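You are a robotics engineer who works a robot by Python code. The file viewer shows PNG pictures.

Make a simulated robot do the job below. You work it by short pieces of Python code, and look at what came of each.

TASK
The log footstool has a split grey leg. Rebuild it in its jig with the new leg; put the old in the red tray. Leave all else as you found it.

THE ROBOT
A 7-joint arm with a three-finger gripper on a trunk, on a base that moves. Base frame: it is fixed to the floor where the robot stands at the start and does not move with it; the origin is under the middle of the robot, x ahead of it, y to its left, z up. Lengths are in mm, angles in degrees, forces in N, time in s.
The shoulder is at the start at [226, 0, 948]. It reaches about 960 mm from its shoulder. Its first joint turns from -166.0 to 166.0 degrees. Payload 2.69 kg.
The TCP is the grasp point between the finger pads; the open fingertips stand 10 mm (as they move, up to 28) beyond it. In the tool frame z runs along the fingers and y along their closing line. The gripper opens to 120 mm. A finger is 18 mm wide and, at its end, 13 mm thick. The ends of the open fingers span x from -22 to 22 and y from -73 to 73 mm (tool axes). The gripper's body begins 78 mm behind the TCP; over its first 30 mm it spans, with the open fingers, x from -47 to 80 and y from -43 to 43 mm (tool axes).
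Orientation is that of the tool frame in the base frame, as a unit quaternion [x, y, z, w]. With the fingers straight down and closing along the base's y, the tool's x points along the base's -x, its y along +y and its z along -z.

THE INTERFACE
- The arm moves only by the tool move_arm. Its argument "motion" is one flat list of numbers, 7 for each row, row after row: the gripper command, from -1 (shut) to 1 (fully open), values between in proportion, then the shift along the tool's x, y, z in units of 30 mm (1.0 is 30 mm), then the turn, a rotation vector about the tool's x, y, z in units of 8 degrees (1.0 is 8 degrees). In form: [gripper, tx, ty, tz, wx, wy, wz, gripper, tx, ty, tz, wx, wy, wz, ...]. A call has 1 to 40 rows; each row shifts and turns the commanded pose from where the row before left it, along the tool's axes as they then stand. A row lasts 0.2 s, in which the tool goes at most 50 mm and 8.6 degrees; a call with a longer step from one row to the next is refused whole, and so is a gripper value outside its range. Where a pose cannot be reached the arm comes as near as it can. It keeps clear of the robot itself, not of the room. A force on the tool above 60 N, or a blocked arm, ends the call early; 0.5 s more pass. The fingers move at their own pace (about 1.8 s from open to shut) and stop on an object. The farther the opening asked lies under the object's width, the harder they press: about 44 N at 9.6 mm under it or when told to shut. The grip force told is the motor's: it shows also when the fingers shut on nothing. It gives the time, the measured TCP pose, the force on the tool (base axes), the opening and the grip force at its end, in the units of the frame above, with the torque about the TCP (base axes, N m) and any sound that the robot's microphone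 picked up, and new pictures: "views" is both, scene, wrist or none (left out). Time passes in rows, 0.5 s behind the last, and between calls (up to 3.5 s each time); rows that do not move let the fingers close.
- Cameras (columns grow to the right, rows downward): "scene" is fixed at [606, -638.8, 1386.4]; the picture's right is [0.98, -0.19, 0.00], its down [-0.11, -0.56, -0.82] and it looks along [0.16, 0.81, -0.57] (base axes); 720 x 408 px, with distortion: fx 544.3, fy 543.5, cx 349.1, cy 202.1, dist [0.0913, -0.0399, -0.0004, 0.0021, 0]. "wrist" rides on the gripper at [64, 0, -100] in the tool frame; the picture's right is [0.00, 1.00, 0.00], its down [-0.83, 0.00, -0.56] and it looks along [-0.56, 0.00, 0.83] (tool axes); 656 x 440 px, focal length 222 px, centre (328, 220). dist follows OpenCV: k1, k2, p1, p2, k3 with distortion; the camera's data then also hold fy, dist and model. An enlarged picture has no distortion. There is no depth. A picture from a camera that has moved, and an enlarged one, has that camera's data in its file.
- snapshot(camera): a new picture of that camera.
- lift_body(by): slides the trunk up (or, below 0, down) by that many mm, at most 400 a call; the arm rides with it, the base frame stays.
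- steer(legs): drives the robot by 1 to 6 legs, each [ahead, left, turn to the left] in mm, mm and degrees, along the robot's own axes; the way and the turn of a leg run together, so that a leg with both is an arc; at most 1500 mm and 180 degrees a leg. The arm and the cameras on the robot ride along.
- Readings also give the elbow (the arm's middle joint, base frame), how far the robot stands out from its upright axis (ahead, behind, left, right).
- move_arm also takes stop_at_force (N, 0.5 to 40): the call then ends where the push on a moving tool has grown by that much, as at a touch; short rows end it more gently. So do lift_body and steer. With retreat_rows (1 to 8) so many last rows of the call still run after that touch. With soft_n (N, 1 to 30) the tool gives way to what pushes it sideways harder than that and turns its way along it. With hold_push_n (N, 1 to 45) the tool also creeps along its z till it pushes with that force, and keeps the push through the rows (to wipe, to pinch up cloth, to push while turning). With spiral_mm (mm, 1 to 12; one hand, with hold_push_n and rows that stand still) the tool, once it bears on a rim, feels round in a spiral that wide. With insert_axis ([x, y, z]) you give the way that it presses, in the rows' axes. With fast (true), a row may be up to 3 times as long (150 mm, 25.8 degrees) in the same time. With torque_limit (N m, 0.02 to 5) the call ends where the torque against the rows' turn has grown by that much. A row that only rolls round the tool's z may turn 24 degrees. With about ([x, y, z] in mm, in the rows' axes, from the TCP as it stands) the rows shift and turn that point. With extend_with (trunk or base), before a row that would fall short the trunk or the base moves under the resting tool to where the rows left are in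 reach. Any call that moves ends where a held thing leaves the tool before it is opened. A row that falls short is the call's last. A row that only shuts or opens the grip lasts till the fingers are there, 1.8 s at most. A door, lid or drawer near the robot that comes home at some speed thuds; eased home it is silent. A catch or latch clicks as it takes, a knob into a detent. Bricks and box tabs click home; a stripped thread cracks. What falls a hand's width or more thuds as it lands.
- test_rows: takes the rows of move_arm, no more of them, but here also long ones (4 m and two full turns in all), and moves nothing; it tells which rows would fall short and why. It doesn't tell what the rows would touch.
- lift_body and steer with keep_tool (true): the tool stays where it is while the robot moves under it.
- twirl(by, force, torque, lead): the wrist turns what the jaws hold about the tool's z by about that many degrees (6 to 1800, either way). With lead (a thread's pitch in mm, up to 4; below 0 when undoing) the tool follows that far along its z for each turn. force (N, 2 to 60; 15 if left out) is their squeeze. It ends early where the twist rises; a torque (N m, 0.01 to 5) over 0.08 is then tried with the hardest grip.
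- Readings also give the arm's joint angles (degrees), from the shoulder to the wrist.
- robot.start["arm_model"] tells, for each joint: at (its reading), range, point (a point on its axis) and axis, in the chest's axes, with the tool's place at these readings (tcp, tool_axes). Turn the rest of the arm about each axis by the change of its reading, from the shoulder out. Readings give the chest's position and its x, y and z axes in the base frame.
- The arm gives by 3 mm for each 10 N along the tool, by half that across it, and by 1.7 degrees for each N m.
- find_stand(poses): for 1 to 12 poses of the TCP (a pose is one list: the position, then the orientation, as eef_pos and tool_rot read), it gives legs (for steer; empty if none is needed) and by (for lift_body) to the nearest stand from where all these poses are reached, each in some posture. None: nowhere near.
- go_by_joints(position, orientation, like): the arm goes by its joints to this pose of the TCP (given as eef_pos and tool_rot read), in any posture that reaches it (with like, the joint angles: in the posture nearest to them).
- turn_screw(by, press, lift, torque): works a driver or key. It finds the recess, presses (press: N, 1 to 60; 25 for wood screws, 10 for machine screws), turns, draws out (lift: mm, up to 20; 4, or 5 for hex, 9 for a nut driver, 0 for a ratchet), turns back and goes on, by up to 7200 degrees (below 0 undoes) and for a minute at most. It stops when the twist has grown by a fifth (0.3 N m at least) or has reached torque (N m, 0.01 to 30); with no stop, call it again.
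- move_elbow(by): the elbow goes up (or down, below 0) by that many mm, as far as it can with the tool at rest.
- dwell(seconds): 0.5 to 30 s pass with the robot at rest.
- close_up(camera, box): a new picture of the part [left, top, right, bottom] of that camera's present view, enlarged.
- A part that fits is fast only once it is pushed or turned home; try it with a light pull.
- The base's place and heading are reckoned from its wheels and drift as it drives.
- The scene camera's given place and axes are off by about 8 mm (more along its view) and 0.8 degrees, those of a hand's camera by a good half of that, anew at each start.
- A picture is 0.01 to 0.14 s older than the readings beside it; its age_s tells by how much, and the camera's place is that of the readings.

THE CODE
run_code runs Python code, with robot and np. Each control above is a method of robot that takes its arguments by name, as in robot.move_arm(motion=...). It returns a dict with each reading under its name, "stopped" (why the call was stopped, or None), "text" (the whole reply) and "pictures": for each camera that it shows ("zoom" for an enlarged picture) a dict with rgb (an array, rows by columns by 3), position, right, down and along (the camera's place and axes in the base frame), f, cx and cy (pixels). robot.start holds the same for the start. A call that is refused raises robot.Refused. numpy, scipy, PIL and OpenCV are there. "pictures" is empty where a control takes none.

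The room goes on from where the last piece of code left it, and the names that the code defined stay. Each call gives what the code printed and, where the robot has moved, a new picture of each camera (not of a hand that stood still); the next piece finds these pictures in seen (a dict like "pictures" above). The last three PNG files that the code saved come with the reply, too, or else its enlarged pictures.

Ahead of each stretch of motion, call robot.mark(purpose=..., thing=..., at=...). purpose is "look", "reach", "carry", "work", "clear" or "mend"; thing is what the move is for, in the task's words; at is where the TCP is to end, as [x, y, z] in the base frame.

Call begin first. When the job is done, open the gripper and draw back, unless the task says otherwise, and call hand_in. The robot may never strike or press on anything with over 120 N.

Request:
begin()

```text
The code runs in /workdir/runs/start0.
time_s: 0.0
eef_pos: [437.2, 371.8, 964.6]
tool_rot: [0.0, 1.0, 0.0, 0.0]
force: [0.4, -0.9, -0.7]
wrist_torque: [-0.03, -0.01, -0.01]
opening: 120.0
grip_force: 0.1
joint angles: [-6.0, 104.1, -62.1, 104.6, 112.2, -112.2, 118.5]
elbow: [567.6, 67.3, 1049.4]
trunk travel left (down, up): [-525.0, 88.0]
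robot x, y, heading: [1.9, 2.6, 0.2]
stands out: [636.0, 306.0, 453.0, 306.0]
chest position: [125.2, 1.1, 948.5]
chest axes: [[1.0, 0.0, 0.0], [0.0, 1.0, 0.0], [0.0, 0.0, 1.0]]
at 0 s; pictures: scene, wrist
```

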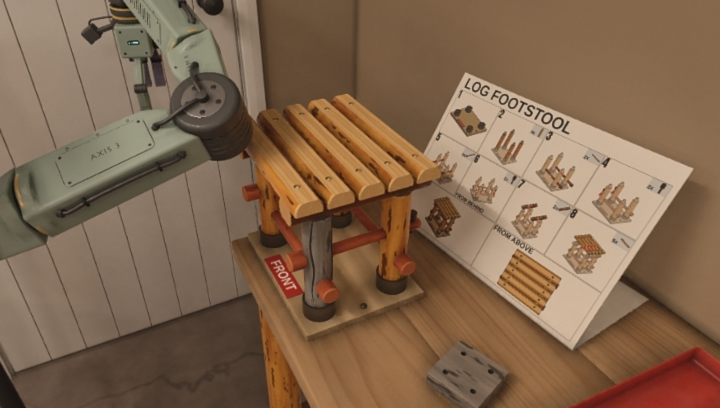

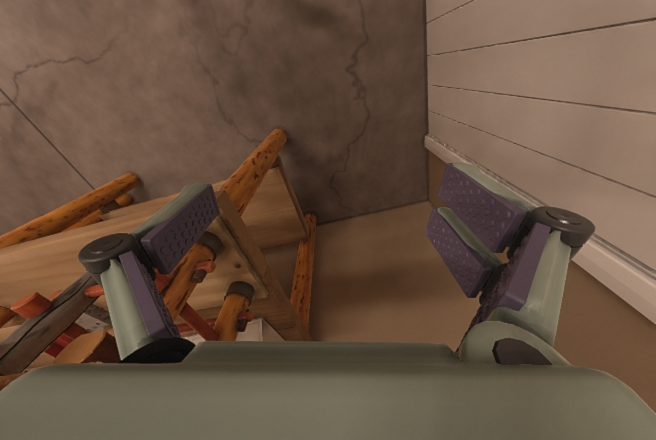

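```python
import numpy as np, cv2
from PIL import Image
print(robot.start.keys())
print(robot.start['arm_model'])
print(robot.start['text'])
def save(p,name,sc=1):
    im=Image.fromarray(np.asarray(p['rgb']).astype(np.uint8))
    if sc!=1: im=im.resize((int(im.width*sc),int(im.height*sc)),Image.LANCZOS)
    im.save(name)
r=robot.close_up(camera='scene',box=[410,60,700,360]); 
print({k:(v if k!='rgb' else v.shape) for k,v in r['pictures']['zoom'].items()})
save(r['pictures']['zoom'],'a.png')
r=robot.close_up(camera='scene',box=[220,80,460,350]); save(r['pictures']['zoom'],'b.png')
r=robot.close_up(camera='scene',box=[400,280,720,408]); save(r['pictures']['zoom'],'c.png')
```

```text
dict_keys(['stopped', 'text', 'time_s', 'eef_pos', 'tool_rot', 'force', 'wrist_torque', 'opening', 'grip_force', 'joint angles', 'elbow', 'trunk travel left (down, up)', 'robot x, y, heading', 'stands out', 'chest position', 'chest axes', 'pictures', 'arm_model'])
{'at': [-6.01, 104.06, -62.1, 104.58, 112.18, -112.22, 118.51], 'range': [[-164.0, 164.0], [-66.0, 124.0], [-147.0, 147.0], [2.0, 147.0], [-164.0, 164.0], [-115.0, 115.0], [-172.0, 172.0]], 'point': [[100.0, 0.0, 100.0], [100.0, 0.0, 0.0], [204.2, 11.0, 26.2], [440.0, 67.1, 103.5], [420.3, 172.0, 159.4], [312.1, 371.2, 251.9], [312.1, 371.2, 181.9]], 'axis': [[0.0, 0.0, -1.0], [0.1047, -0.9945, 0.0], [0.9647, 0.1015, 0.2429], [-0.1645, -0.4879, 0.8573], [-0.4418, 0.8135, 0.3782], [0.8788, 0.4772, -0.0001], [-0.0001, 0.0, -1.0]], 'slides': [False, False, False, False, False, False, False], 'tcp': [312.1, 371.2, 16.5], 'tool_axes': [[-1.0, 0.0, 0.0001], [0.0, 1.0, 0.0], [-0.0001, 0.0, -1.0]]}
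time_s: 0.0
eef_pos: [437.2, 371.8, 964.6]
tool_rot: [0.0, 1.0, 0.0, 0.0]
force: [0.4, -0.9, -0.7]
wrist_torque: [-0.03, -0.01, -0.01]
opening: 120.0
grip_force: 0.1
joint angles: [-6.0, 104.1, -62.1, 104.6, 112.2, -112.2, 118.5]
elbow: [567.6, 67.3, 1049.4]
trunk travel left (down, up): [-525.0, 88.0]
robot x, y, heading: [1.9, 2.6, 0.2]
stands out: [636.0, 306.0, 453.0, 306.0]
chest position: [125.2, 1.1, 948.5]
chest axes: [[1.0, 0.0, 0.0], [0.0, 1.0, 0.0], [0.0, 0.0, 1.0]]
{'position': array([ 606. , -638.8, 1386.4]), 'right': array([ 0.981 , -0.1938,  0.    ]), 'down': array([-0.1102, -0.5578, -0.8226]), 'along': array([ 0.1595,  0.807 , -0.5686]), 'f': 751.4, 'cx': 222.2, 'cy': 194.9, 'age_s': 0.075, 'rgb': (411, 720, 3)}
at 0 s; pictures: a.png, b.png, c.png
```

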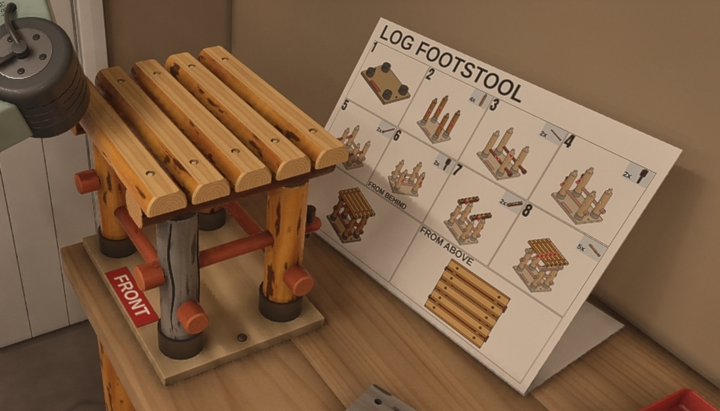

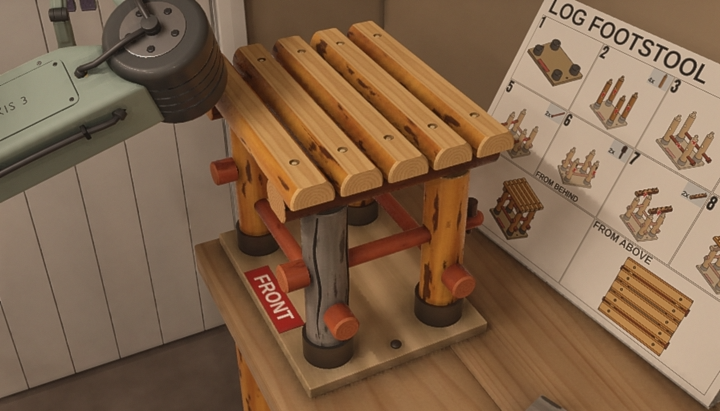

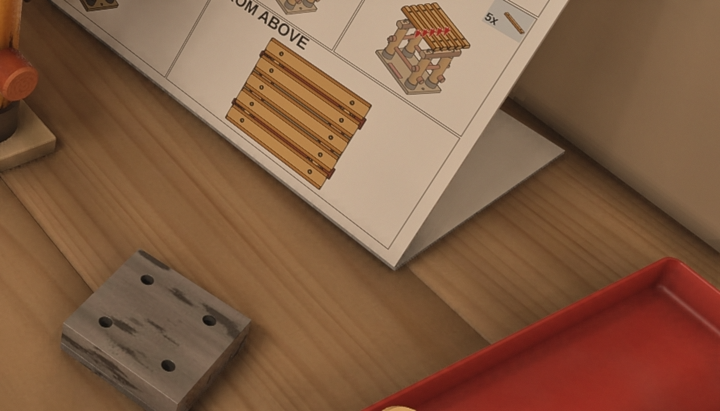

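```python
def zoom(cam,box,name=None):
    r=robot.close_up(camera=cam,box=[int(b) for b in box]); p=r['pictures']['zoom']
    if name: save(p,name)
    return p
zoom('scene',[440,85,560,155],'a.png')
zoom('scene',[530,130,680,230],'b.png')
zoom('scene',[420,140,530,245],'c.png')
```

```text
at 0 s; pictures: a.png, b.png, c.png
```

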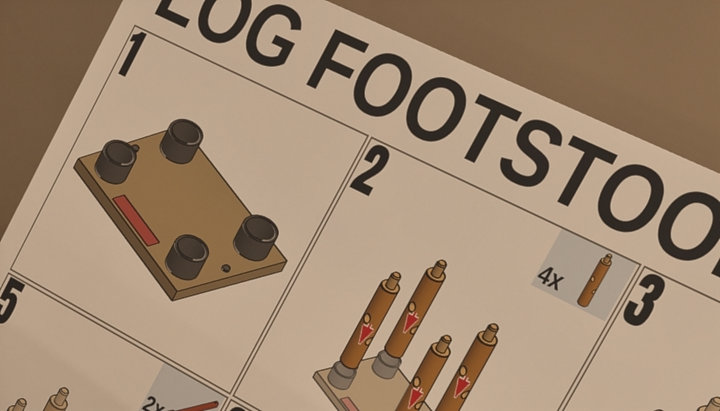

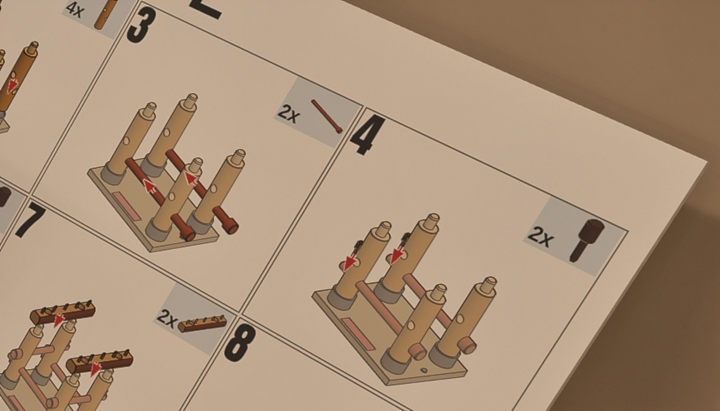

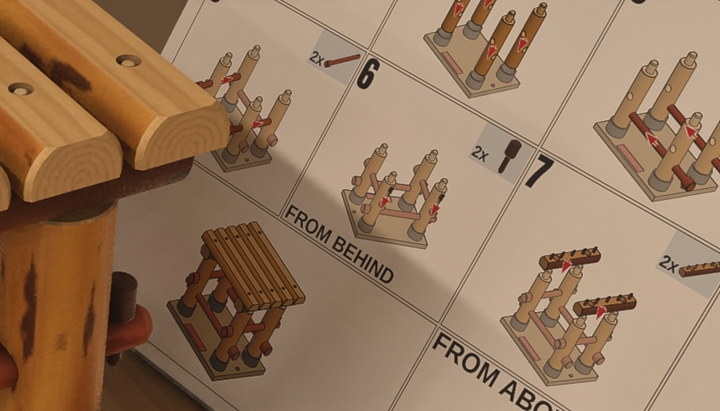

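```python
zoom('scene',[500,190,640,285],'a.png')
zoom('scene',[235,170,355,330],'b.png')
zoom('scene',[330,180,450,310],'c.png')
```

```text
at 0 s; pictures: a.png, b.png, c.png
```

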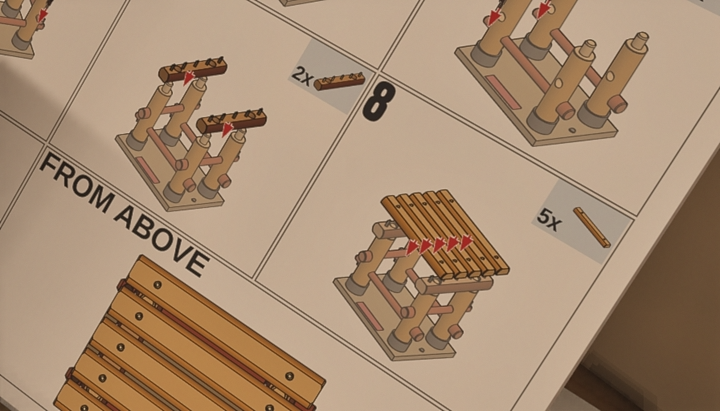

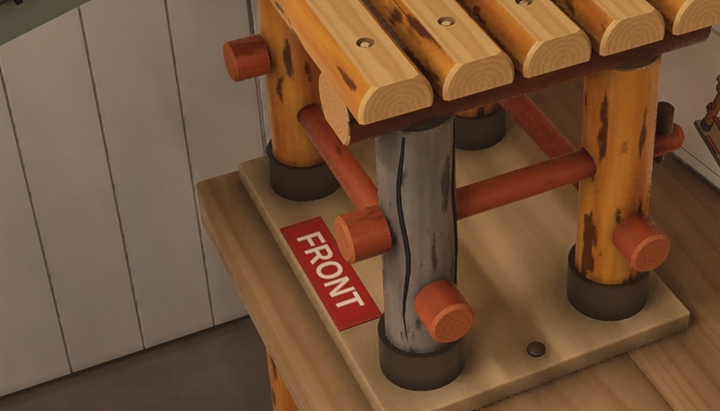

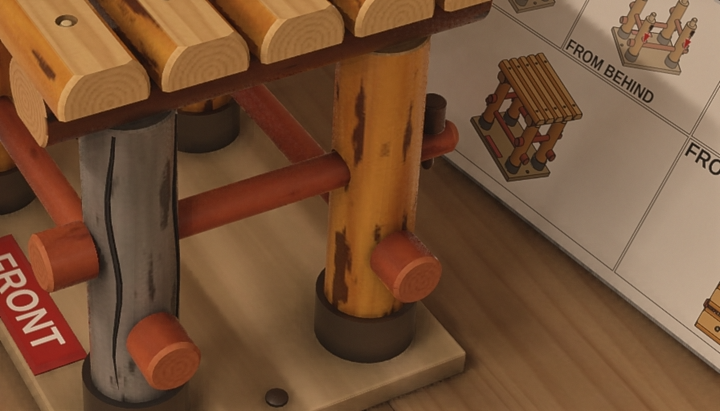

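```python
p=zoom('wrist',[0,150,330,390],'a.png'); print({k:(v if k!='rgb' else v.shape) for k,v in p.items()})
p=zoom('wrist',[170,180,330,350],'b.png'); print({k:(v if k!='rgb' else v.shape) for k,v in p.items()})
p=zoom('scene',[520,340,720,408],'c.png')
for c in ['scene','wrist']:
    print({k:(v if k!='rgb' else v.shape) for k,v in robot.start['pictures'][c].items()})
```

```text
{'position': array([ 375.2,  372.4, 1064.9]), 'right': array([-0.005,  1.   ,  0.001]), 'down': array([0.832 , 0.0037, 0.5549]), 'along': array([ 0.5549,  0.0036, -0.832 ]), 'f': 407.2, 'cx': 601.3, 'cy': 128.3, 'age_s': 0.022, 'rgb': (440, 656, 3)}
{'position': array([ 375.2,  372.4, 1064.9]), 'right': array([-0.005,  1.   ,  0.001]), 'down': array([0.832 , 0.0037, 0.5549]), 'along': array([ 0.5549,  0.0036, -0.832 ]), 'f': 574.9, 'cx': 529.9, 'cy': 103.5, 'age_s': 0.022, 'rgb': (440, 656, 3)}
{'position': array([ 606. , -638.8, 1386.4]), 'right': array([ 0.981 , -0.1938,  0.    ]), 'down': array([-0.1102, -0.5578, -0.8226]), 'along': array([ 0.1595,  0.807 , -0.5686]), 'f': 544.3, 'cx': 349.1, 'cy': 202.1, 'fy': 543.5, 'dist': array([ 0.0913, -0.0399, -0.0004,  0.0021,  0.    ]), 'model': 'radial', 'age_s': 0.075, 'rgb': (408, 720, 3)}
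{'position': array([ 375.2,  372.4, 1064.9]), 'right': array([-0.005,  1.   ,  0.001]), 'down': array([0.832 , 0.0037, 0.5549]), 'along': array([ 0.5549,  0.0036, -0.832 ]), 'f': 222.1, 'cx': 328.0, 'cy': 220.0, 'age_s': 0.022, 'rgb': (440, 656, 3)}
at 0 s; pictures: a.png, b.png, c.png
```

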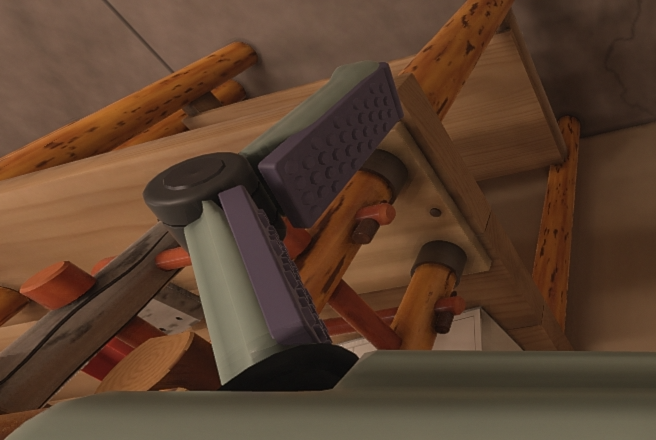

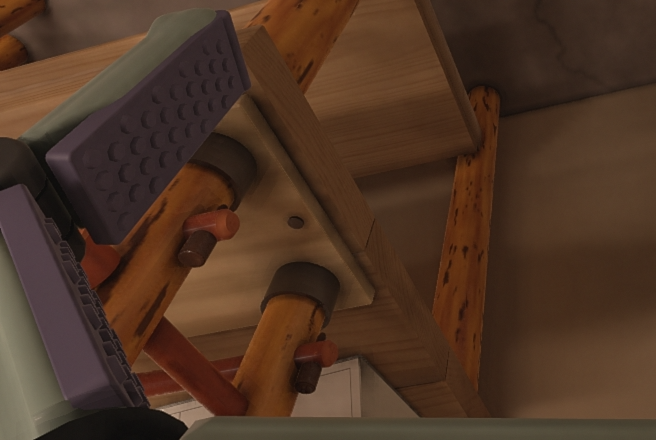

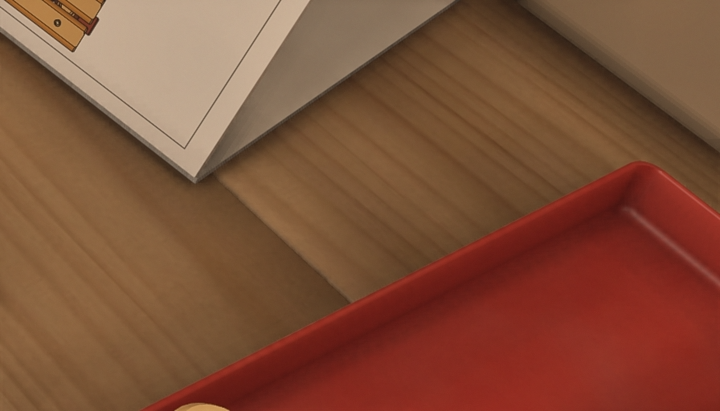

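```python
from scipy.spatial.transform import Rotation as Rot
np.set_printoptions(precision=1,suppress=True)
def ray(p,u,v):
    f=p['f']; fy=p.get('fy',f)
    if 'dist' in p and p['dist'] is not None:
        K=np.array([[f,0,p['cx']],[0,fy,p['cy']],[0,0,1]])
        x,y=cv2.undistortPoints(np.array([[[u,v]]],float),K,np.array(p['dist'],float))[0,0]
    else: x,y=(u-p['cx'])/f,(v-p['cy'])/fy
    d=np.array(p['along'])+x*np.array(p['right'])+y*np.array(p['down'])
    return np.array(p['position'],float),d/np.linalg.norm(d)
def proj(p,X):
    X=np.atleast_2d(X)-np.array(p['position'])
    M=np.linalg.inv(np.array([p['right'],p['down'],p['along']]).T)
    c=X@M.T; x=c[:,0]/c[:,2]; y=c[:,1]/c[:,2]
    if 'dist' in p and p['dist'] is not None:
        k1,k2,p1,p2,k3=p['dist']; r2=x*x+y*y; s=1+k1*r2+k2*r2*r2+k3*r2**3
        x,y=x*s+2*p1*x*y+p2*(r2+2*x*x), y*s+p1*(r2+2*y*y)+2*p2*x*y
    return np.stack([p['cx']+p['f']*x,p['cy']+p.get('fy',p['f'])*y],1)
def onz(p,u,v,z):
    o,d=ray(p,u,v); return o+d*(z-o[2])/d[2]
def tri(*obs):
    A=np.zeros((3,3));b=np.zeros(3);R=[]
    for p,u,v in obs:
        o,d=ray(p,u,v);M=np.eye(3)-np.outer(d,d);A+=M;b+=M@o;R.append((o,M))
    X=np.linalg.solve(A,b)
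    return X,[round(float(np.linalg.norm(M@(X-o))),1) for o,M in R]
S0=robot.start['pictures']['scene']; W0=robot.start['pictures']['wrist']
zs=zoom('scene',[235,170,355,330]); zw=zoom('wrist',[170,180,330,350]); zw2=zoom('wrist',[0,150,330,390])
print('table corner',tri((zs,197,183),(zw,245,33)))
print('jig corner',tri((zs,239,165),(zw,243,97)))
print('head FR short',tri((zs,347,241),(zw2,45,288)))
zs2=zoom('scene',[230,165,310,260],'a.png')
zs3=zoom('scene',[280,260,440,345],'b.png')
zs4=zoom('scene',[240,88,400,170],'c.png')
```

```text
table corner (array([542.5, 194.4, 738.9]), [2.3, 2.3])
jig corner (array([576.9, 189.8, 755.8]), [0.3, 0.3])
head FR short (array([641.6, -43.6, 875.3]), [4.8, 4.8])
at 0 s; pictures: a.png, b.png, c.png
```

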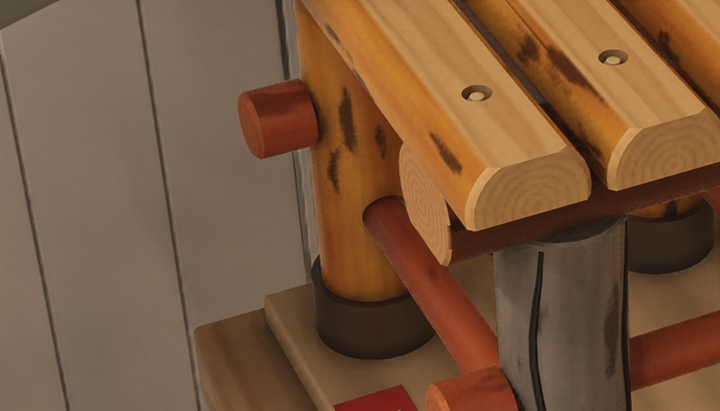

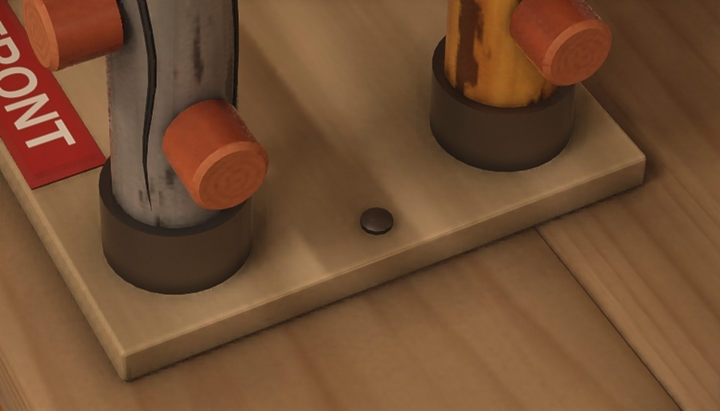

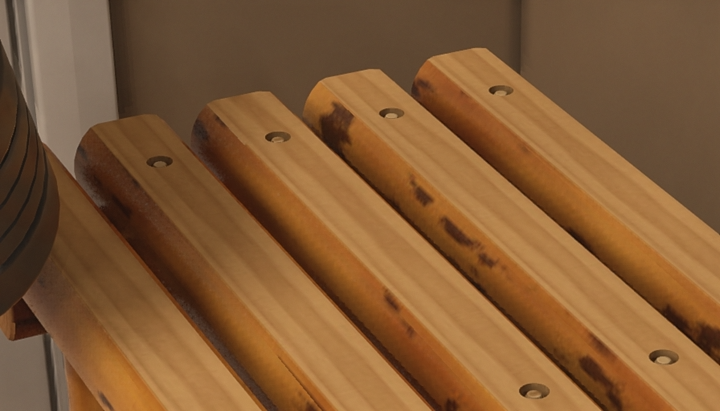

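```python
zc=zoom('scene',[400,280,720,408])
for n,(p,u,v,z) in dict(FLc=(zs2,265,298,755),FRc=(zs3,124,352,755),RRc=(zs3,646,157,755),FRcb=(zs3,127,381,740),RRcb=(zs3,644,183,740),
  screw=(zs3,377,221,757),tablecorner=(zs2,194,329,740),tableedge=(S0,366,407,740),tableedge2=(S0,300,325,740),
  blk1=(zc,139,250,765),blk2=(zc,251,320,765),blk3=(zc,62,325,765),blk4=(zc,180,402,765),
  h1=(zc,147,280,765),h2=(zc,209,321,765),h3=(zc,105,322,765),h4=(zc,168,366,765),
  tray=(zc,668,258,765),tray2=(zc,365,410,765),sheet1=(zc,394,268,740),sheet2=(zc,565,152,740),back=(zc,512,100,740),back2=(zc,719,245,740)).items():
    print(n,onz(p,u,v,z))
```

```text
FLc [576.6 191.  755. ]
FRc [653.5 -75.4 755. ]
RRc [852.8 -20.3 755. ]
FRcb [654.  -74.8 740. ]
RRcb [853.8 -18.6 740. ]
screw [749.  -34.7 757. ]
tablecorner [544.4 194.5 740. ]
tableedge [ 715.5 -200.6  740. ]
tableedge2 [645.9 -39.5 740. ]
blk1 [ 869.5 -136.2  765. ]
blk2 [ 915.7 -200.   765. ]
blk3 [ 804.5 -181.7  765. ]
blk4 [ 853.  -244.4  765. ]
h1 [ 865.9 -159.7  765. ]
h2 [ 890.9 -195.8  765. ]
h3 [ 830.1 -184.6  765. ]
h4 [ 855.3 -220.8  765. ]
tray [1191.2 -206.4  765. ]
tray2 [ 951.8 -269.1  765. ]
sheet1 [1035.9 -162.   740. ]
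sheet2 [1209.6  -89.5  740. ]
back [1204.9  -33.   740. ]
back2 [1255.2 -185.8  740. ]
at 0 s; pictures: 020_zoom.png
```

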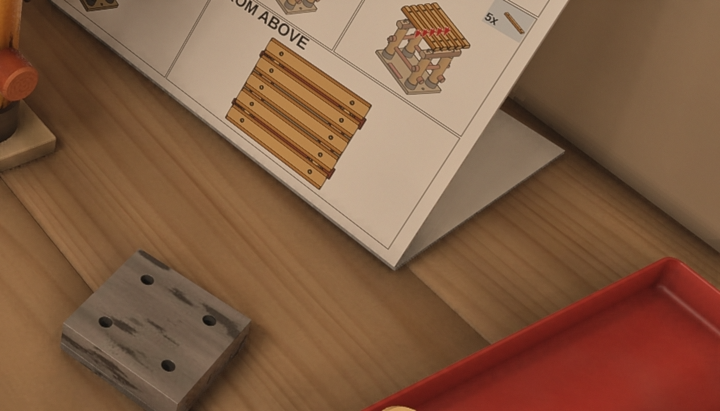

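```python
za=zoom('scene',[275,175,365,230],'a.png')
zb=zoom('scene',[355,150,445,205],'b.png')
zc2=zoom('scene',[490,243,570,320],'c.png')
print(za['f'],zb['f'])
```

```text
4068.0 4068.0
at 0 s; pictures: a.png, b.png, c.png
```

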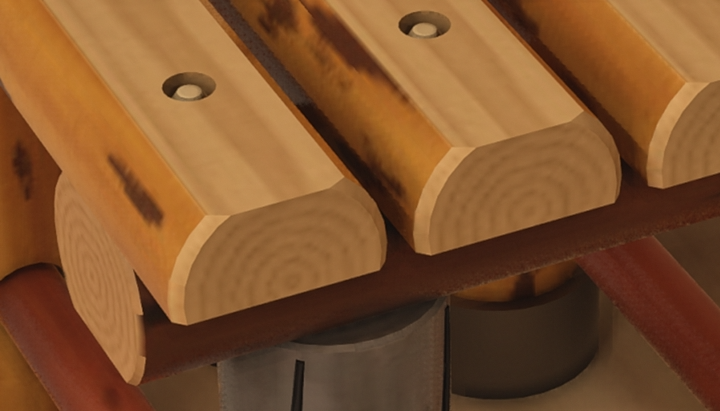

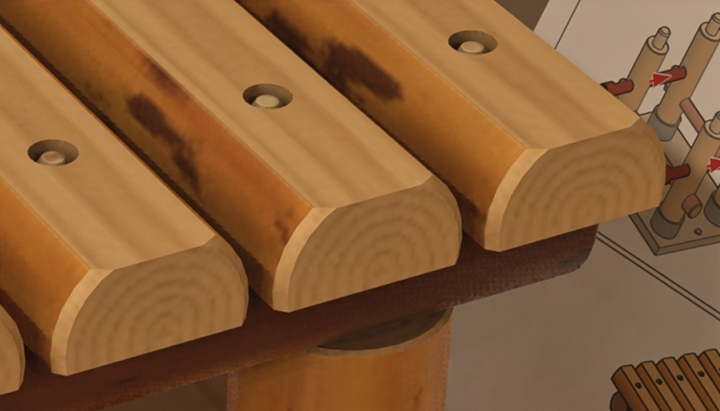

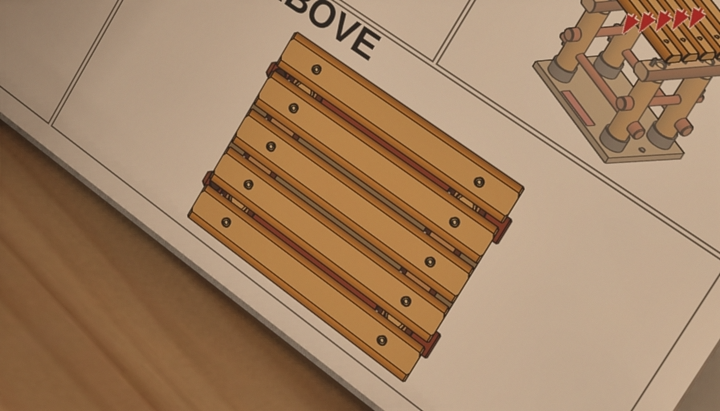

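```python
th=np.radians(15.9); JO=np.array([714.9,85.4,0])
def JR(): return np.array([[np.cos(th),-np.sin(th),0],[np.sin(th),np.cos(th),0],[0,0,1]])
def toJ(X): return (np.asarray(X)-JO)@JR()
def frJ(X): return np.asarray(X,float)@JR().T+JO
def onJ(p,u,v,ax,val):
    o,d=ray(p,u,v); o=toJ(o); d=d@JR(); return o+d*(val-o[ax])/d[ax]
print('FR sock',onJ(zs3,177,247,2,755),onJ(zs3,172,293,2,755),onJ(zs3,104,245,2,755),onJ(zs3,252,245,2,755))
print('RR sock',onJ(zs3,502,124,2,755),onJ(zs3,500,171,2,755))
print('FL sock',onJ(zs2,375,320,2,755),onJ(zs2,370,358,2,755))
for v in [-95]:
  for n,(p,a,b) in dict(h1=(za,188,86),h2=(za,424,24),h3=(zb,53,152),h4=(zb,268,95),h5=(zb,473,42)).items():
    print(n,onJ(p,a,b,1,v))
for n,(p,a,b) in dict(l2=(zs4,159,161),l3=(zs4,277,136),l4=(zs4,391,113),l5=(zs4,501,90)).items():
    print(n,onJ(p,a,b,1,95))
```

```text
FR sock [ -67.4 -102.3  755. ] [ -77.9 -121.1  755. ] [-89.8 -89.8 755. ] [ -43.6 -113.4  755. ]
RR sock [  65.7 -100.5  755. ] [  52.5 -121.4  755. ]
FL sock [-67.  103.3 755. ] [-77.9  80.1 755. ]
h1 [-88.5 -95.  992.2]
h2 [-42.1 -95.  992. ]
h3 [  4.2 -95.  991.7]
h4 [ 50.6 -95.  991.6]
h5 [ 96.9 -95.  991.1]
l2 [-46.4  95.  998.6]
l3 [ -0.9  95.  998.5]
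l4 [ 44.8  95.  997.9]
l5 [ 90.6  95.  997.6]
at 0 s; pictures: none, as the robot has not moved
```

```python
for n,(p,a,b) in dict(h1=(za,188,86),h2=(za,424,24),h3=(zb,53,152),h4=(zb,268,95),h5=(zb,473,42),l2=(zs4,159,161),l3=(zs4,277,136),l4=(zs4,391,113),l5=(zs4,501,90),
   e1=(za,222,218),e2=(za,333,187),e3=(za,205,215),e4=(za,345,177),le=(zs4,92,126),le2=(zs4,155,114),hw1=(za,162,88),hw2=(za,215,84)).items():
    print(n,onJ(p,a,b,2,995.3))
ve=-138
print('profile')
for a,b in [(187,323),(184,285),(196,250),(222,218),(333,187),(365,212),(381,245),(380,270),(172,321),(167,280),(180,245),(204,214),(346,177),(387,245),(430,254),(415,252),(414,212),(617,202),(621,175)]:
    print((a,b),onJ(za,a,b,1,ve))
print('bearer')
for a,b in [(60,172),(55,210),(75,300),(137,385),(146,355),(140,315),(133,280)]:
    print((a,b),onJ(za,a,b,0,-105))
```

```text
h1 [-90.2 -99.4 995.3]
h2 [-44.3 -99.8 995.3]
h3 [   1.4 -100.2  995.3]
h4 [  47.3 -100.4  995.3]
h5 [  92.7 -101.   995.3]
l2 [-44.2 101.5 995.3]
l3 [  1.6 101.2 995.3]
l4 [ 47.1 100.1 995.3]
l5 [ 93.   99.6 995.3]
e1 [-100.8 -139.8  995.3]
e2 [ -80.4 -139.8  995.3]
e3 [-103.  -137.6  995.3]
e4 [ -77.3 -138.   995.3]
le [-55.9 140.1 995.3]
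le2 [-31.5 139.3 995.3]
hw1 [-94.5 -97.9 995.3]
hw2 [ -85.7 -101.   995.3]
profile
(187, 323) [-107.6 -138.   974.5]
(184, 285) [-107.7 -138.   982.6]
(196, 250) [-105.1 -138.   989. ]
(222, 218) [-100.1 -138.   994. ]
(333, 187) [ -79.6 -138.   993.9]
(365, 212) [ -73.8 -138.   986.9]
(381, 245) [ -71.  -138.   979.1]
(380, 270) [ -71.4 -138.   973.8]
(172, 321) [-110.3 -138.   975.8]
(167, 280) [-110.7 -138.   984.6]
(180, 245) [-107.9 -138.   990.9]
(204, 214) [-103.3 -138.   995.8]
(346, 177) [ -77.1 -138.   995.2]
(387, 245) [ -69.9 -138.   978.7]
(430, 254) [ -61.7 -138.   974.1]
(415, 252) [ -64.6 -138.   975.5]
(414, 212) [ -64.6 -138.   984. ]
(617, 202) [ -24.8 -138.   973.6]
(621, 175) [ -24.1 -138.   979.2]
bearer
(60, 172) [-105.   -69.   963.1]
(55, 210) [-105.   -64.1  951.6]
(75, 300) [-105.   -71.3  935.3]
(137, 385) [-105.  -102.6  936.4]
(146, 355) [-105.  -108.6  947.3]
(140, 315) [-105.  -107.1  955.2]
(133, 280) [-105.  -104.7  961.4]
at 0 s; pictures: none, as the robot has not moved
```

```python
import time
from scipy.optimize import least_squares
AM=robot.start['arm_model']
Q0=np.array(AM['at']);QR=np.array(AM['range']);PT=np.array(AM['point']);AX=np.array(AM['axis']);AX/=np.linalg.norm(AX,axis=1)[:,None]
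T0=np.array(AM['tcp']);R0=Rot.from_matrix(np.array(AM['tool_axes']).T).as_matrix()
def rodr(a,t):
    K=np.array([[0,-a[2],a[1]],[a[2],0,-a[0]],[-a[1],a[0],0]]);return np.eye(3)+np.sin(t)*K+(1-np.cos(t))*K@K
def fk(q,ch=None):
    R=np.eye(3);t=np.zeros(3)
    if ch is not None: t=np.array(ch[0],float);R=np.array(ch[1],float)
    pts=[];axs=[]
    for i in range(7):
        pts.append(R@PT[i]+t);axs.append(R@AX[i])
        Ri=rodr(AX[i],np.radians(q[i]-Q0[i])); t=R@(PT[i]-Ri@PT[i])+t; R=R@Ri
    return R@T0+t,R@R0,np.array(pts),np.array(axs)
def chest(x,y,hd,z):
    Rz=rodr(np.array([0,0,1.]),np.radians(hd)); return (np.array([x,y,0])+Rz@np.array([123.3,0,0])+[0,0,z],Rz)
def ik(p,R,ch,q0,n=80,margin=3):
    q=np.array(q0,float)
    for it in range(n):
        P,Rq,pts,axs=fk(q,ch)
        e=np.r_[p-P,200*Rot.from_matrix(R@Rq.T).as_rotvec()]
        if np.linalg.norm(e)<0.3: return q,True
        Jm=np.vstack([np.cross(axs,P-pts).T,200*axs.T])
        act=np.ones(7,bool)
        for k in range(3):
            Ja=Jm*act; dq=np.degrees(Ja.T@np.linalg.solve(Ja@Ja.T+100*np.eye(6),e))
            bad=((q>=QR[:,1]-margin)&(dq>0))|((q<=QR[:,0]+margin)&(dq<0))
            if not bad.any():break
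            act&=~bad
        m=np.abs(dq).max()
        if m>20:dq*=20/m
        q=np.clip(q+dq,QR[:,0]+margin,QR[:,1]-margin)
    return q,False
print(fk(np.zeros(7))[2],fk(np.zeros(7))[0])
print(fk(Q0,chest(1.9,2.6,.2,948.5))[2])
U=JR()[:,0];V=JR()[:,1];Z=np.array([0,0,1.])
def ori(z,x):
    z=np.array(z,float);z/=np.linalg.norm(z);x=np.array(x,float);x=x-z*(x@z);x/=np.linalg.norm(x);return np.array([x,np.cross(z,x),z]).T
def quat(R): return Rot.from_matrix(R).as_quat().tolist()
zoom('scene',[60,0,260,170],'a.png');zoom('scene',[120,40,190,120],'b.png');zoom('wrist',[400,140,620,370],'c.png')
```

```text
[[ 100.     0.   100. ]
 [ 100.     0.     0. ]
 [ 100.     0.  -108. ]
 [ 135.2   -0.1 -360. ]
 [  99.9   -0.1 -475.1]
 [  99.8   -0.1 -720. ]
 [  99.8   -0.1 -790. ]] [  99.8   -0.1 -955.4]
[[ 225.2    3.4 1048.5]
 [ 225.2    3.4  948.5]
 [ 329.4   14.7  974.7]
 [ 565.    71.7 1052. ]
 [ 544.9  176.5 1107.9]
 [ 436.   375.3 1200.4]
 [ 436.   375.3 1130.4]]
at 0 s; pictures: a.png, b.png, c.png
```

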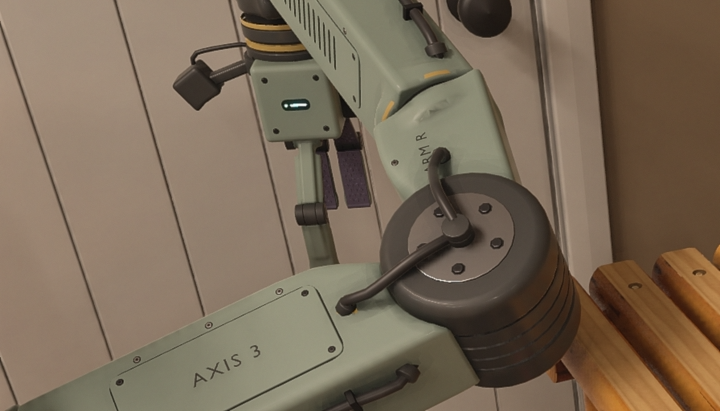

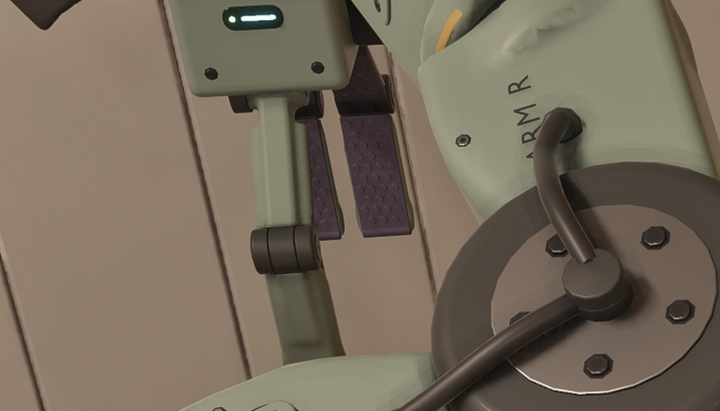

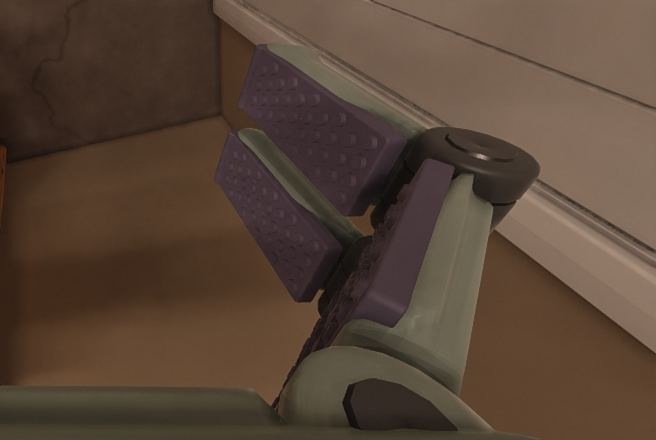

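```python
np.set_printoptions(precision=3,suppress=True)
P,Rz0,pts,axs=fk(np.zeros(7));print(axs,Rz0)
np.set_printoptions(precision=1,suppress=True)
```

```text
[[ 0.  0. -1.]
 [-0. -1.  0.]
 [-0. -0. -1.]
 [-0. -1.  0.]
 [ 0. -0. -1.]
 [ 0. -1.  0.]
 [ 0. -0. -1.]] [[-1. -0.  0.]
 [-0.  1. -0.]
 [-0. -0. -1.]]
at 0 s; pictures: none, as the robot has not moved
```

```python
def Ry_(t): c,s=np.cos(t),np.sin(t);return np.array([[c,0,s],[0,1,0],[-s,0,c]])
def Rz_(t): c,s=np.cos(t),np.sin(t);return np.array([[c,-s,0],[s,c,0],[0,0,1]])
def zyz(R,sg):
    b=sg*np.arccos(np.clip(R[:,2,2],-1,1)); a=np.arctan2(sg*R[:,1,2],sg*R[:,0,2]); c=np.arctan2(sg*R[:,2,1],-sg*R[:,2,0]); return -np.degrees(np.stack([a,b,c],1))
E0=np.array([35.2,0,-360.]);F0=np.array([-35.3,0,-360.]);D0=np.diag([-1.,1,-1])
def sols(p,R,ch,step=5):
    pc=ch[1].T@(p-ch[0]);Rc=ch[1].T@R
    W=pc-235.4*Rc[:,2]-np.array([100,0,0]);d=np.linalg.norm(W);L=np.linalg.norm(E0)
    if d>=2*L: return np.zeros((0,12))
    q4=2*np.arccos(d/2/L)+2*np.arctan(35.25/360)
    if not 2<np.degrees(q4)<147: return np.zeros((0,12))
    W0=E0+Ry_(-q4)@F0;a=W0/np.linalg.norm(W0);b=W/d
    ax=np.cross(a,b);Ra=Rot.from_rotvec(ax/np.linalg.norm(ax)*np.arccos(np.clip(a@b,-1,1))).as_matrix()
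    ps=np.radians(np.arange(0,360,step));R3=Rot.from_rotvec(np.outer(ps,b)).as_matrix()@Ra
    Rw=np.transpose(R3@Ry_(-q4),(0,2,1))@Rc@D0
    E=(R3@E0+[100,0,0])@ch[1].T+ch[0];out=[]
    for s1 in(-1,1):
        for s2 in(-1,1):
            q=np.c_[zyz(R3,s1),np.full(len(ps),np.degrees(q4)),zyz(Rw,s2)]
            m=np.minimum(q-QR[:,0],QR[:,1]-q).min(1)
            out.append(np.c_[q,E,m,np.degrees(ps)][m>0])
    return np.vstack(out)
ch=chest(1.9,2.6,.2,948.5)
s=sols(np.array([437.2,371.8,964.6]),D0,ch);print(s[:12]);print(fk(s[0,:7],ch)[:2])
def tilt(deg,dirv): return -Z*np.cos(np.radians(deg))+np.array(dirv)*np.sin(np.radians(deg))
ch=chest(1.9,2.6,.2,1030)
for nm,p,R in [('slat1',frJ([-105,0,1000]),ori(tilt(30,U),V)),('slat1b',frJ([-105,0,1000]),ori(tilt(30,U),-V)),('slat5',frJ([80,0,1000]),ori(tilt(30,U),V)),('slat5b',frJ([80,0,1000]),ori(tilt(30,U),-V))]:
    s=sols(p,R,ch,15);print(nm);print(s[(s[:,1]>0)&(s[:,9]>1000)])
```

```text
[[-121.2  118.9   72.   105.1   57.1   97.8 -170.7   92.6  285.3 1132.2
     1.3  100. ]
 [-122.5  122.7   74.3  105.1   54.3   94.5 -168.5   92.9  272.2 1151.2
     1.3  105. ]
 [   2.9  123.1  -74.6  105.1  -54.1   94.2  -71.6  522.9   23.5 1152.9
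     0.9  245. ]
 [   1.5  119.3  -72.2  105.1  -56.9   97.5  -69.3  534.6   29.7 1134.
     4.7  250. ]
 [   0.1  115.5  -69.8  105.1  -59.6  100.9  -67.2  544.7   37.1 1114.7
     8.5  255. ]
 [  -1.5  111.8  -67.4  105.1  -62.2  104.3  -65.2  553.2   45.7 1095.
    10.7  260. ]
 [  -3.2  108.2  -65.   105.1  -64.7  107.9  -63.4  560.    55.3 1075.2
     7.1  265. ]
 [  -5.   104.7  -62.4  105.1  -67.2  111.5  -61.7  565.1   65.9 1055.4
     3.5  270. ]
 [-114.5  104.3   62.2  105.1 -112.6 -111.8    1.7  109.2  329.5 1053.5
     3.2   80. ]
 [-116.4  107.9   64.7  105.1 -115.  -108.2    3.4  102.4  319.9 1073.3
     6.8   85. ]
 [-118.1  111.5   67.2  105.1 -117.6 -104.7    5.2   97.3  309.3 1093.1
    10.3   90. ]
 [-119.7  115.2   69.6  105.1 -120.2 -101.2    7.2   94.   297.7 1112.8
     8.8   95. ]]
(array([437.3, 371.9, 964.6]), array([[-1., -0., -0.],
       [-0.,  1., -0.],
       [ 0., -0., -1.]]))
slat1
[[ -68.1   89.    54.7  137.5   95.4  110.7 -168.1  384.9  327.6 1044.2
     3.9   75. ]
 [ -75.7  100.8   59.5  137.5   89.7   96.7 -168.7  339.7  335.8 1114.8
     3.3   90. ]
 [ -82.8  113.    62.9  137.5   84.3   82.8 -168.   296.1  322.1 1185.6
     4.   105. ]
 [  74.9  113.8  -63.1  137.5  -79.4   71.4  -33.2  341.  -299.8 1189.7
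     9.5  255. ]
 [  67.8  101.5  -59.7  137.5  -85.3   85.2  -31.3  386.2 -308.1 1119.
     9.5  270. ]
 [  60.3   89.7  -55.   137.5  -90.7   99.2  -30.8  429.8 -294.4 1048.3
     9.5  285. ]
 [ -68.1   89.    54.7  137.5  -84.6 -110.7   11.9  384.9  327.6 1044.2
     4.3   75. ]
 [ -75.7  100.8   59.5  137.5  -90.3  -96.7   11.3  339.7  335.8 1114.8
     9.5   90. ]
 [ -82.8  113.    62.9  137.5  -95.7  -82.8   12.   296.1  322.1 1185.6
     9.5  105. ]
 [  74.9  113.8  -63.1  137.5  100.6  -71.4  146.8  341.  -299.8 1189.7
     9.5  255. ]
 [  67.8  101.5  -59.7  137.5   94.7  -85.2  148.7  386.2 -308.1 1119.
     9.5  270. ]
 [  60.3   89.7  -55.   137.5   89.3  -99.2  149.2  429.8 -294.4 1048.3
     9.5  285. ]]
slat1b
[[ -68.1   89.    54.7  137.5   95.4  110.7   11.9  384.9  327.6 1044.2
     4.3   75. ]
 [ -75.7  100.8   59.5  137.5   89.7   96.7   11.3  339.7  335.8 1114.8
     9.5   90. ]
 [ -82.8  113.    62.9  137.5   84.3   82.8   12.   296.1  322.1 1185.6
     9.5  105. ]
 [  74.9  113.8  -63.1  137.5  -79.4   71.4  146.8  341.  -299.8 1189.7
     9.5  255. ]
 [  67.8  101.5  -59.7  137.5  -85.3   85.2  148.7  386.2 -308.1 1119.
     9.5  270. ]
 [  60.3   89.7  -55.   137.5  -90.7   99.2  149.2  429.8 -294.4 1048.3
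     9.5  285. ]
 [ -68.1   89.    54.7  137.5  -84.6 -110.7 -168.1  384.9  327.6 1044.2
     3.9   75. ]
 [ -75.7  100.8   59.5  137.5  -90.3  -96.7 -168.7  339.7  335.8 1114.8
     3.3   90. ]
 [ -82.8  113.    62.9  137.5  -95.7  -82.8 -168.   296.1  322.1 1185.6
     4.   105. ]
 [  74.9  113.8  -63.1  137.5  100.6  -71.4  -33.2  341.  -299.8 1189.7
     9.5  255. ]
 [  67.8  101.5  -59.7  137.5   94.7  -85.2  -31.3  386.2 -308.1 1119.
     9.5  270. ]
 [  60.3   89.7  -55.   137.5   89.3  -99.2  -30.8  429.8 -294.4 1048.3
     9.5  285. ]]
slat5
[[ -59.6   92.2   65.5  105.7  107.7   97.8 -146.8  433.4  297.8 1058.6
    17.2   75. ]
 [ -63.8  103.4   74.   105.7   98.5   86.2 -149.5  408.1  301.2 1123.2
    20.6   90. ]
 [ -66.4  115.1   82.2  105.7   89.5   74.3 -150.4  385.8  286.8 1187.2
     8.9  105. ]
 [  48.5  112.9  -80.6  105.7  -87.    71.   -42.8  470.5 -219.3 1175.2
    11.1  255. ]
 [  45.6  101.3  -72.4  105.7  -96.    82.9  -43.1  495.7 -222.8 1110.7
    22.7  270. ]
 [  41.1   90.2  -63.8  105.7 -105.1   94.7  -45.3  518.  -208.3 1046.6
    20.3  285. ]
 [ -59.6   92.2   65.5  105.7  -72.3  -97.8   33.2  433.4  297.8 1058.6
    17.2   75. ]
 [ -63.8  103.4   74.   105.7  -81.5  -86.2   30.5  408.1  301.2 1123.2
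    20.6   90. ]
 [ -66.4  115.1   82.2  105.7  -90.5  -74.3   29.6  385.8  286.8 1187.2
     8.9  105. ]
 [  48.5  112.9  -80.6  105.7   93.   -71.   137.2  470.5 -219.3 1175.2
    11.1  255. ]
 [  45.6  101.3  -72.4  105.7   84.   -82.9  136.9  495.7 -222.8 1110.7
    22.7  270. ]
 [  41.1   90.2  -63.8  105.7   74.9  -94.7  134.7  518.  -208.3 1046.6
    20.3  285. ]]
slat5b
[[ -59.6   92.2   65.5  105.7  107.7   97.8   33.2  433.4  297.8 1058.6
    17.2   75. ]
 [ -63.8  103.4   74.   105.7   98.5   86.2   30.5  408.1  301.2 1123.2
    20.6   90. ]
 [ -66.4  115.1   82.2  105.7   89.5   74.3   29.6  385.8  286.8 1187.2
     8.9  105. ]
 [  48.5  112.9  -80.6  105.7  -87.    71.   137.2  470.5 -219.3 1175.2
    11.1  255. ]
 [  45.6  101.3  -72.4  105.7  -96.    82.9  136.9  495.7 -222.8 1110.7
    22.7  270. ]
 [  41.1   90.2  -63.8  105.7 -105.1   94.7  134.7  518.  -208.3 1046.6
    20.3  285. ]
 [ -59.6   92.2   65.5  105.7  -72.3  -97.8 -146.8  433.4  297.8 1058.6
    17.2   75. ]
 [ -63.8  103.4   74.   105.7  -81.5  -86.2 -149.5  408.1  301.2 1123.2
    20.6   90. ]
 [ -66.4  115.1   82.2  105.7  -90.5  -74.3 -150.4  385.8  286.8 1187.2
     8.9  105. ]
 [  48.5  112.9  -80.6  105.7   93.   -71.   -42.8  470.5 -219.3 1175.2
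    11.1  255. ]
 [  45.6  101.3  -72.4  105.7   84.   -82.9  -43.1  495.7 -222.8 1110.7
    22.7  270. ]
 [  41.1   90.2  -63.8  105.7   74.9  -94.7  -45.3  518.  -208.3 1046.6
    20.3  285. ]]
at 0 s; pictures: none, as the robot has not moved
```

```python
from scipy.spatial.transform import Slerp
ST={'r':robot.start}
def pose(r=None):
    r=r or ST['r']; return np.array(r['eef_pos'],float),Rot.from_quat(r['tool_rot']).as_matrix()
def curch(r=None):
    r=r or ST['r']; return (np.array(r['chest position'],float),np.array(r['chest axes'],float).T)
def g_of(mm): return float(np.clip(mm/60-1,-1,1))
def mkpath(p0,R0_,wps,v=35,w=7,ease=True,blend=25,nmin=2):
    # dense polyline, corners rounded, then eased timing
    P=[p0]+[np.array(a,float) for a,b in wps];Rs=[R0_]+[b for a,b in wps]
    dp=[];dq=[]
    for i in range(len(P)-1):
        ang=np.degrees(Rot.from_matrix(Rs[i].T@Rs[i+1]).magnitude());L=max(np.linalg.norm(P[i+1]-P[i]),ang*v/w,1e-3)
        n=max(int(np.ceil(L)),1);t=np.arange(n)/n
        dp.append(P[i]+np.outer(t,P[i+1]-P[i]));dq.append(Slerp([0,1],Rot.from_matrix([Rs[i],Rs[i+1]]))(t).as_quat())
    dp=np.vstack(dp+[P[-1]]);dq=np.vstack(dq+[Rot.from_matrix(Rs[-1]).as_quat()])
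    for i in range(1,len(dq)):
        if dq[i]@dq[i-1]<0:dq[i]*=-1
    N=len(dp)
    if blend>0 and len(wps)>1:
        X=np.c_[dp,dq];Y=X.copy()
        for i in range(N):
            k=min(blend,i,N-1-i);Y[i]=X[i-k:i+k+1].mean(0)
        dp,dq=Y[:,:3],Y[:,3:]
    Lt=N-1
    if ease:
        n=max(int(np.ceil(Lt/v))+2,nmin); sp=np.minimum(np.minimum(np.arange(n)+.6,n-np.arange(n)-.4)/2.2,1)
    else: n=max(int(np.ceil(Lt/v)),1);sp=np.ones(n)
    s=np.cumsum(sp)/sp.sum()*Lt;idx=np.arange(N)
    pp=np.stack([np.interp(s,idx,dp[:,k]) for k in range(3)],1);qq=np.stack([np.interp(s,idx,dq[:,k]) for k in range(4)],1)
    return [(a,Rot.from_quat(b).as_matrix()) for a,b in zip(pp,qq)]
def torows(p,R,path,g):
    rows=[]
    gs=g if hasattr(g,'__len__') else [g]*len(path)
    for (a,b),gg in zip(path,gs):
        rows+= [float(gg)]+list(R.T@(a-p)/30)+list(np.degrees(Rot.from_matrix(R.T@b).as_rotvec())/8);p,R=a,b
    return [float(x) for x in rows]
def rep(r):
    p,R=pose(r)
    print('t',r['time_s'],'stop',r['stopped'],'tcp',p,'J',toJ(p),'F',r['force'],'T',r['wrist_torque'],'open',r['opening'],'gf',r['grip_force']);print('   q',r['joint angles'],'elbow',r['elbow'],'chest',r['chest position'])
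    extra=[l for l in r['text'].split('\n') if l.split(':')[0] not in('time_s','eef_pos','tool_rot','force','wrist_torque','opening','grip_force','joint angles','elbow','trunk travel left (down, up)','robot x, y, heading','stands out','chest position','chest axes')]
    if extra:print('   ',extra)
p1=frJ([-175,-10,1095]);R1=ori(tilt(22,U),V)
robot.mark(purpose='look',thing='new leg and free bench space, on the way to the front slat',at=p1.tolist())
r=robot.lift_body(by=80);ST['r']=r;rep(r)
p,R=pose();path=mkpath(p,R,[(p1,R1)],v=35,w=6)
rows=torows(p,R,path,1);print(len(path));print(robot.test_rows(motion=rows)['text'])
```

```text
t 1.5 stop None tcp [ 438.6  371.  1044.5] J [-187.5  350.4 1044.5] F [0.0, -0.5, 0.1] T [-0.02, 0.02, -0.02] open 120.0 gf 0.1
   q [-6.0, 104.2, -62.2, 104.5, 112.3, -112.1, 118.5] elbow [565.7, 69.4, 1129.3] chest [125.0, 0.2, 1027.4]
15
every row is in reach
at 2 s; pictures: scene, wrist
```

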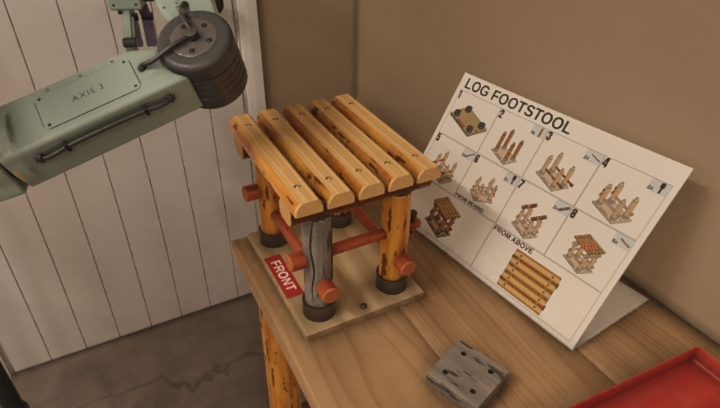

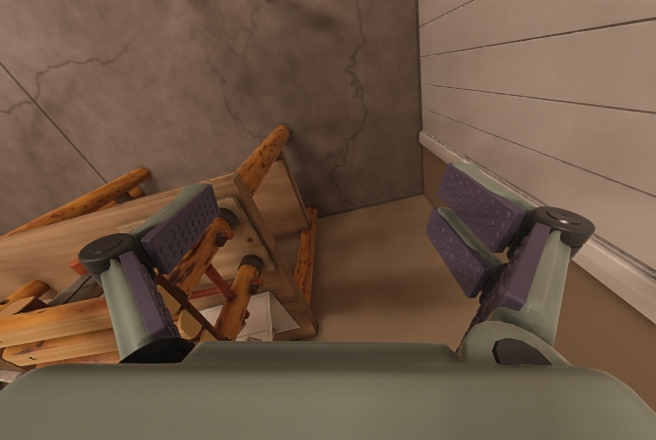

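```python
DB={}
def hires(cam,sc=3,box=None,key=None):
    w,h=(656,440) if cam=='wrist' else (720,408)
    box=box or [0,0,w,h]
    tw,thh=w/sc,h/sc
    nx=int(np.ceil((box[2]-box[0])/(tw*.9)));ny=int(np.ceil((box[3]-box[1])/(thh*.9)))
    f0=222.1 if cam=='wrist' else 544.3; c0=(328,220) if cam=='wrist' else (349.1,202.1)
    F=f0*sc;cx=(c0[0]-box[0])*sc;cy=(c0[1]-box[1])*sc;W=int((box[2]-box[0])*sc);H=int((box[3]-box[1])*sc)
    img=np.zeros((H,W,3),np.uint8)
    for j in range(ny):
        for i in range(nx):
            x0=box[0]+(box[2]-box[0])*i/nx;x1=box[0]+(box[2]-box[0])*(i+1)/nx;y0=box[1]+(box[3]-box[1])*j/ny;y1=box[1]+(box[3]-box[1])*(j+1)/ny
            xm,ym=(x0+x1)/2,(y0+y1)/2
            b=[max(0,xm-tw/2),max(0,ym-thh/2),min(w,xm+tw/2),min(h,ym+thh/2)]
            p=zoom(cam,b);k=F/p['f']
            M=np.array([[k,0,cx-k*p['cx']],[0,k,cy-k*p['cy']]])
            t=cv2.warpAffine(np.asarray(p['rgb']).astype(np.uint8),M,(W,H),flags=cv2.INTER_CUBIC)
            m=cv2.warpAffine(np.pad(np.ones((p['rgb'].shape[0]-4,p['rgb'].shape[1]-4),np.uint8),2),M,(W,H),flags=cv2.INTER_NEAREST)>0
            img[m]=t[m]
    out={k:p[k] for k in('position','right','down','along')};out.update(f=F,cx=cx,cy=cy,rgb=img,cam=cam,tcp=pose(),opening=ST['r']['opening'])
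    if key:DB[key]=out
    return out
t0=time.time()
h=hires('wrist',3,[0,100,400,400],'w1');save(h,'a.png');print(time.time()-t0)
r=robot.move_arm(motion=rows);ST['r']=r;rep(r)
h=hires('wrist',3,None,'w2');save(h,'b.png')
```

```text
8.34516453742981
t 4.9 stop None tcp [ 548.7   27.5 1093.9] J [-175.7  -10.2 1093.9] F [0.1, 0.2, 0.2] T [0.03, -0.02, 0.02] open 120.0 gf 0.1
   q [69.1, 106.2, -41.8, 129.5, 116.9, -100.2, 145.9] elbow [371.5, -307.0, 1151.6] chest [125.9, 0.6, 1028.2]
    ["joints allow a turn about the tool's z of: [30.0, -320.0]"]
at 5 s; pictures: scene, wrist, a.png, b.png
```

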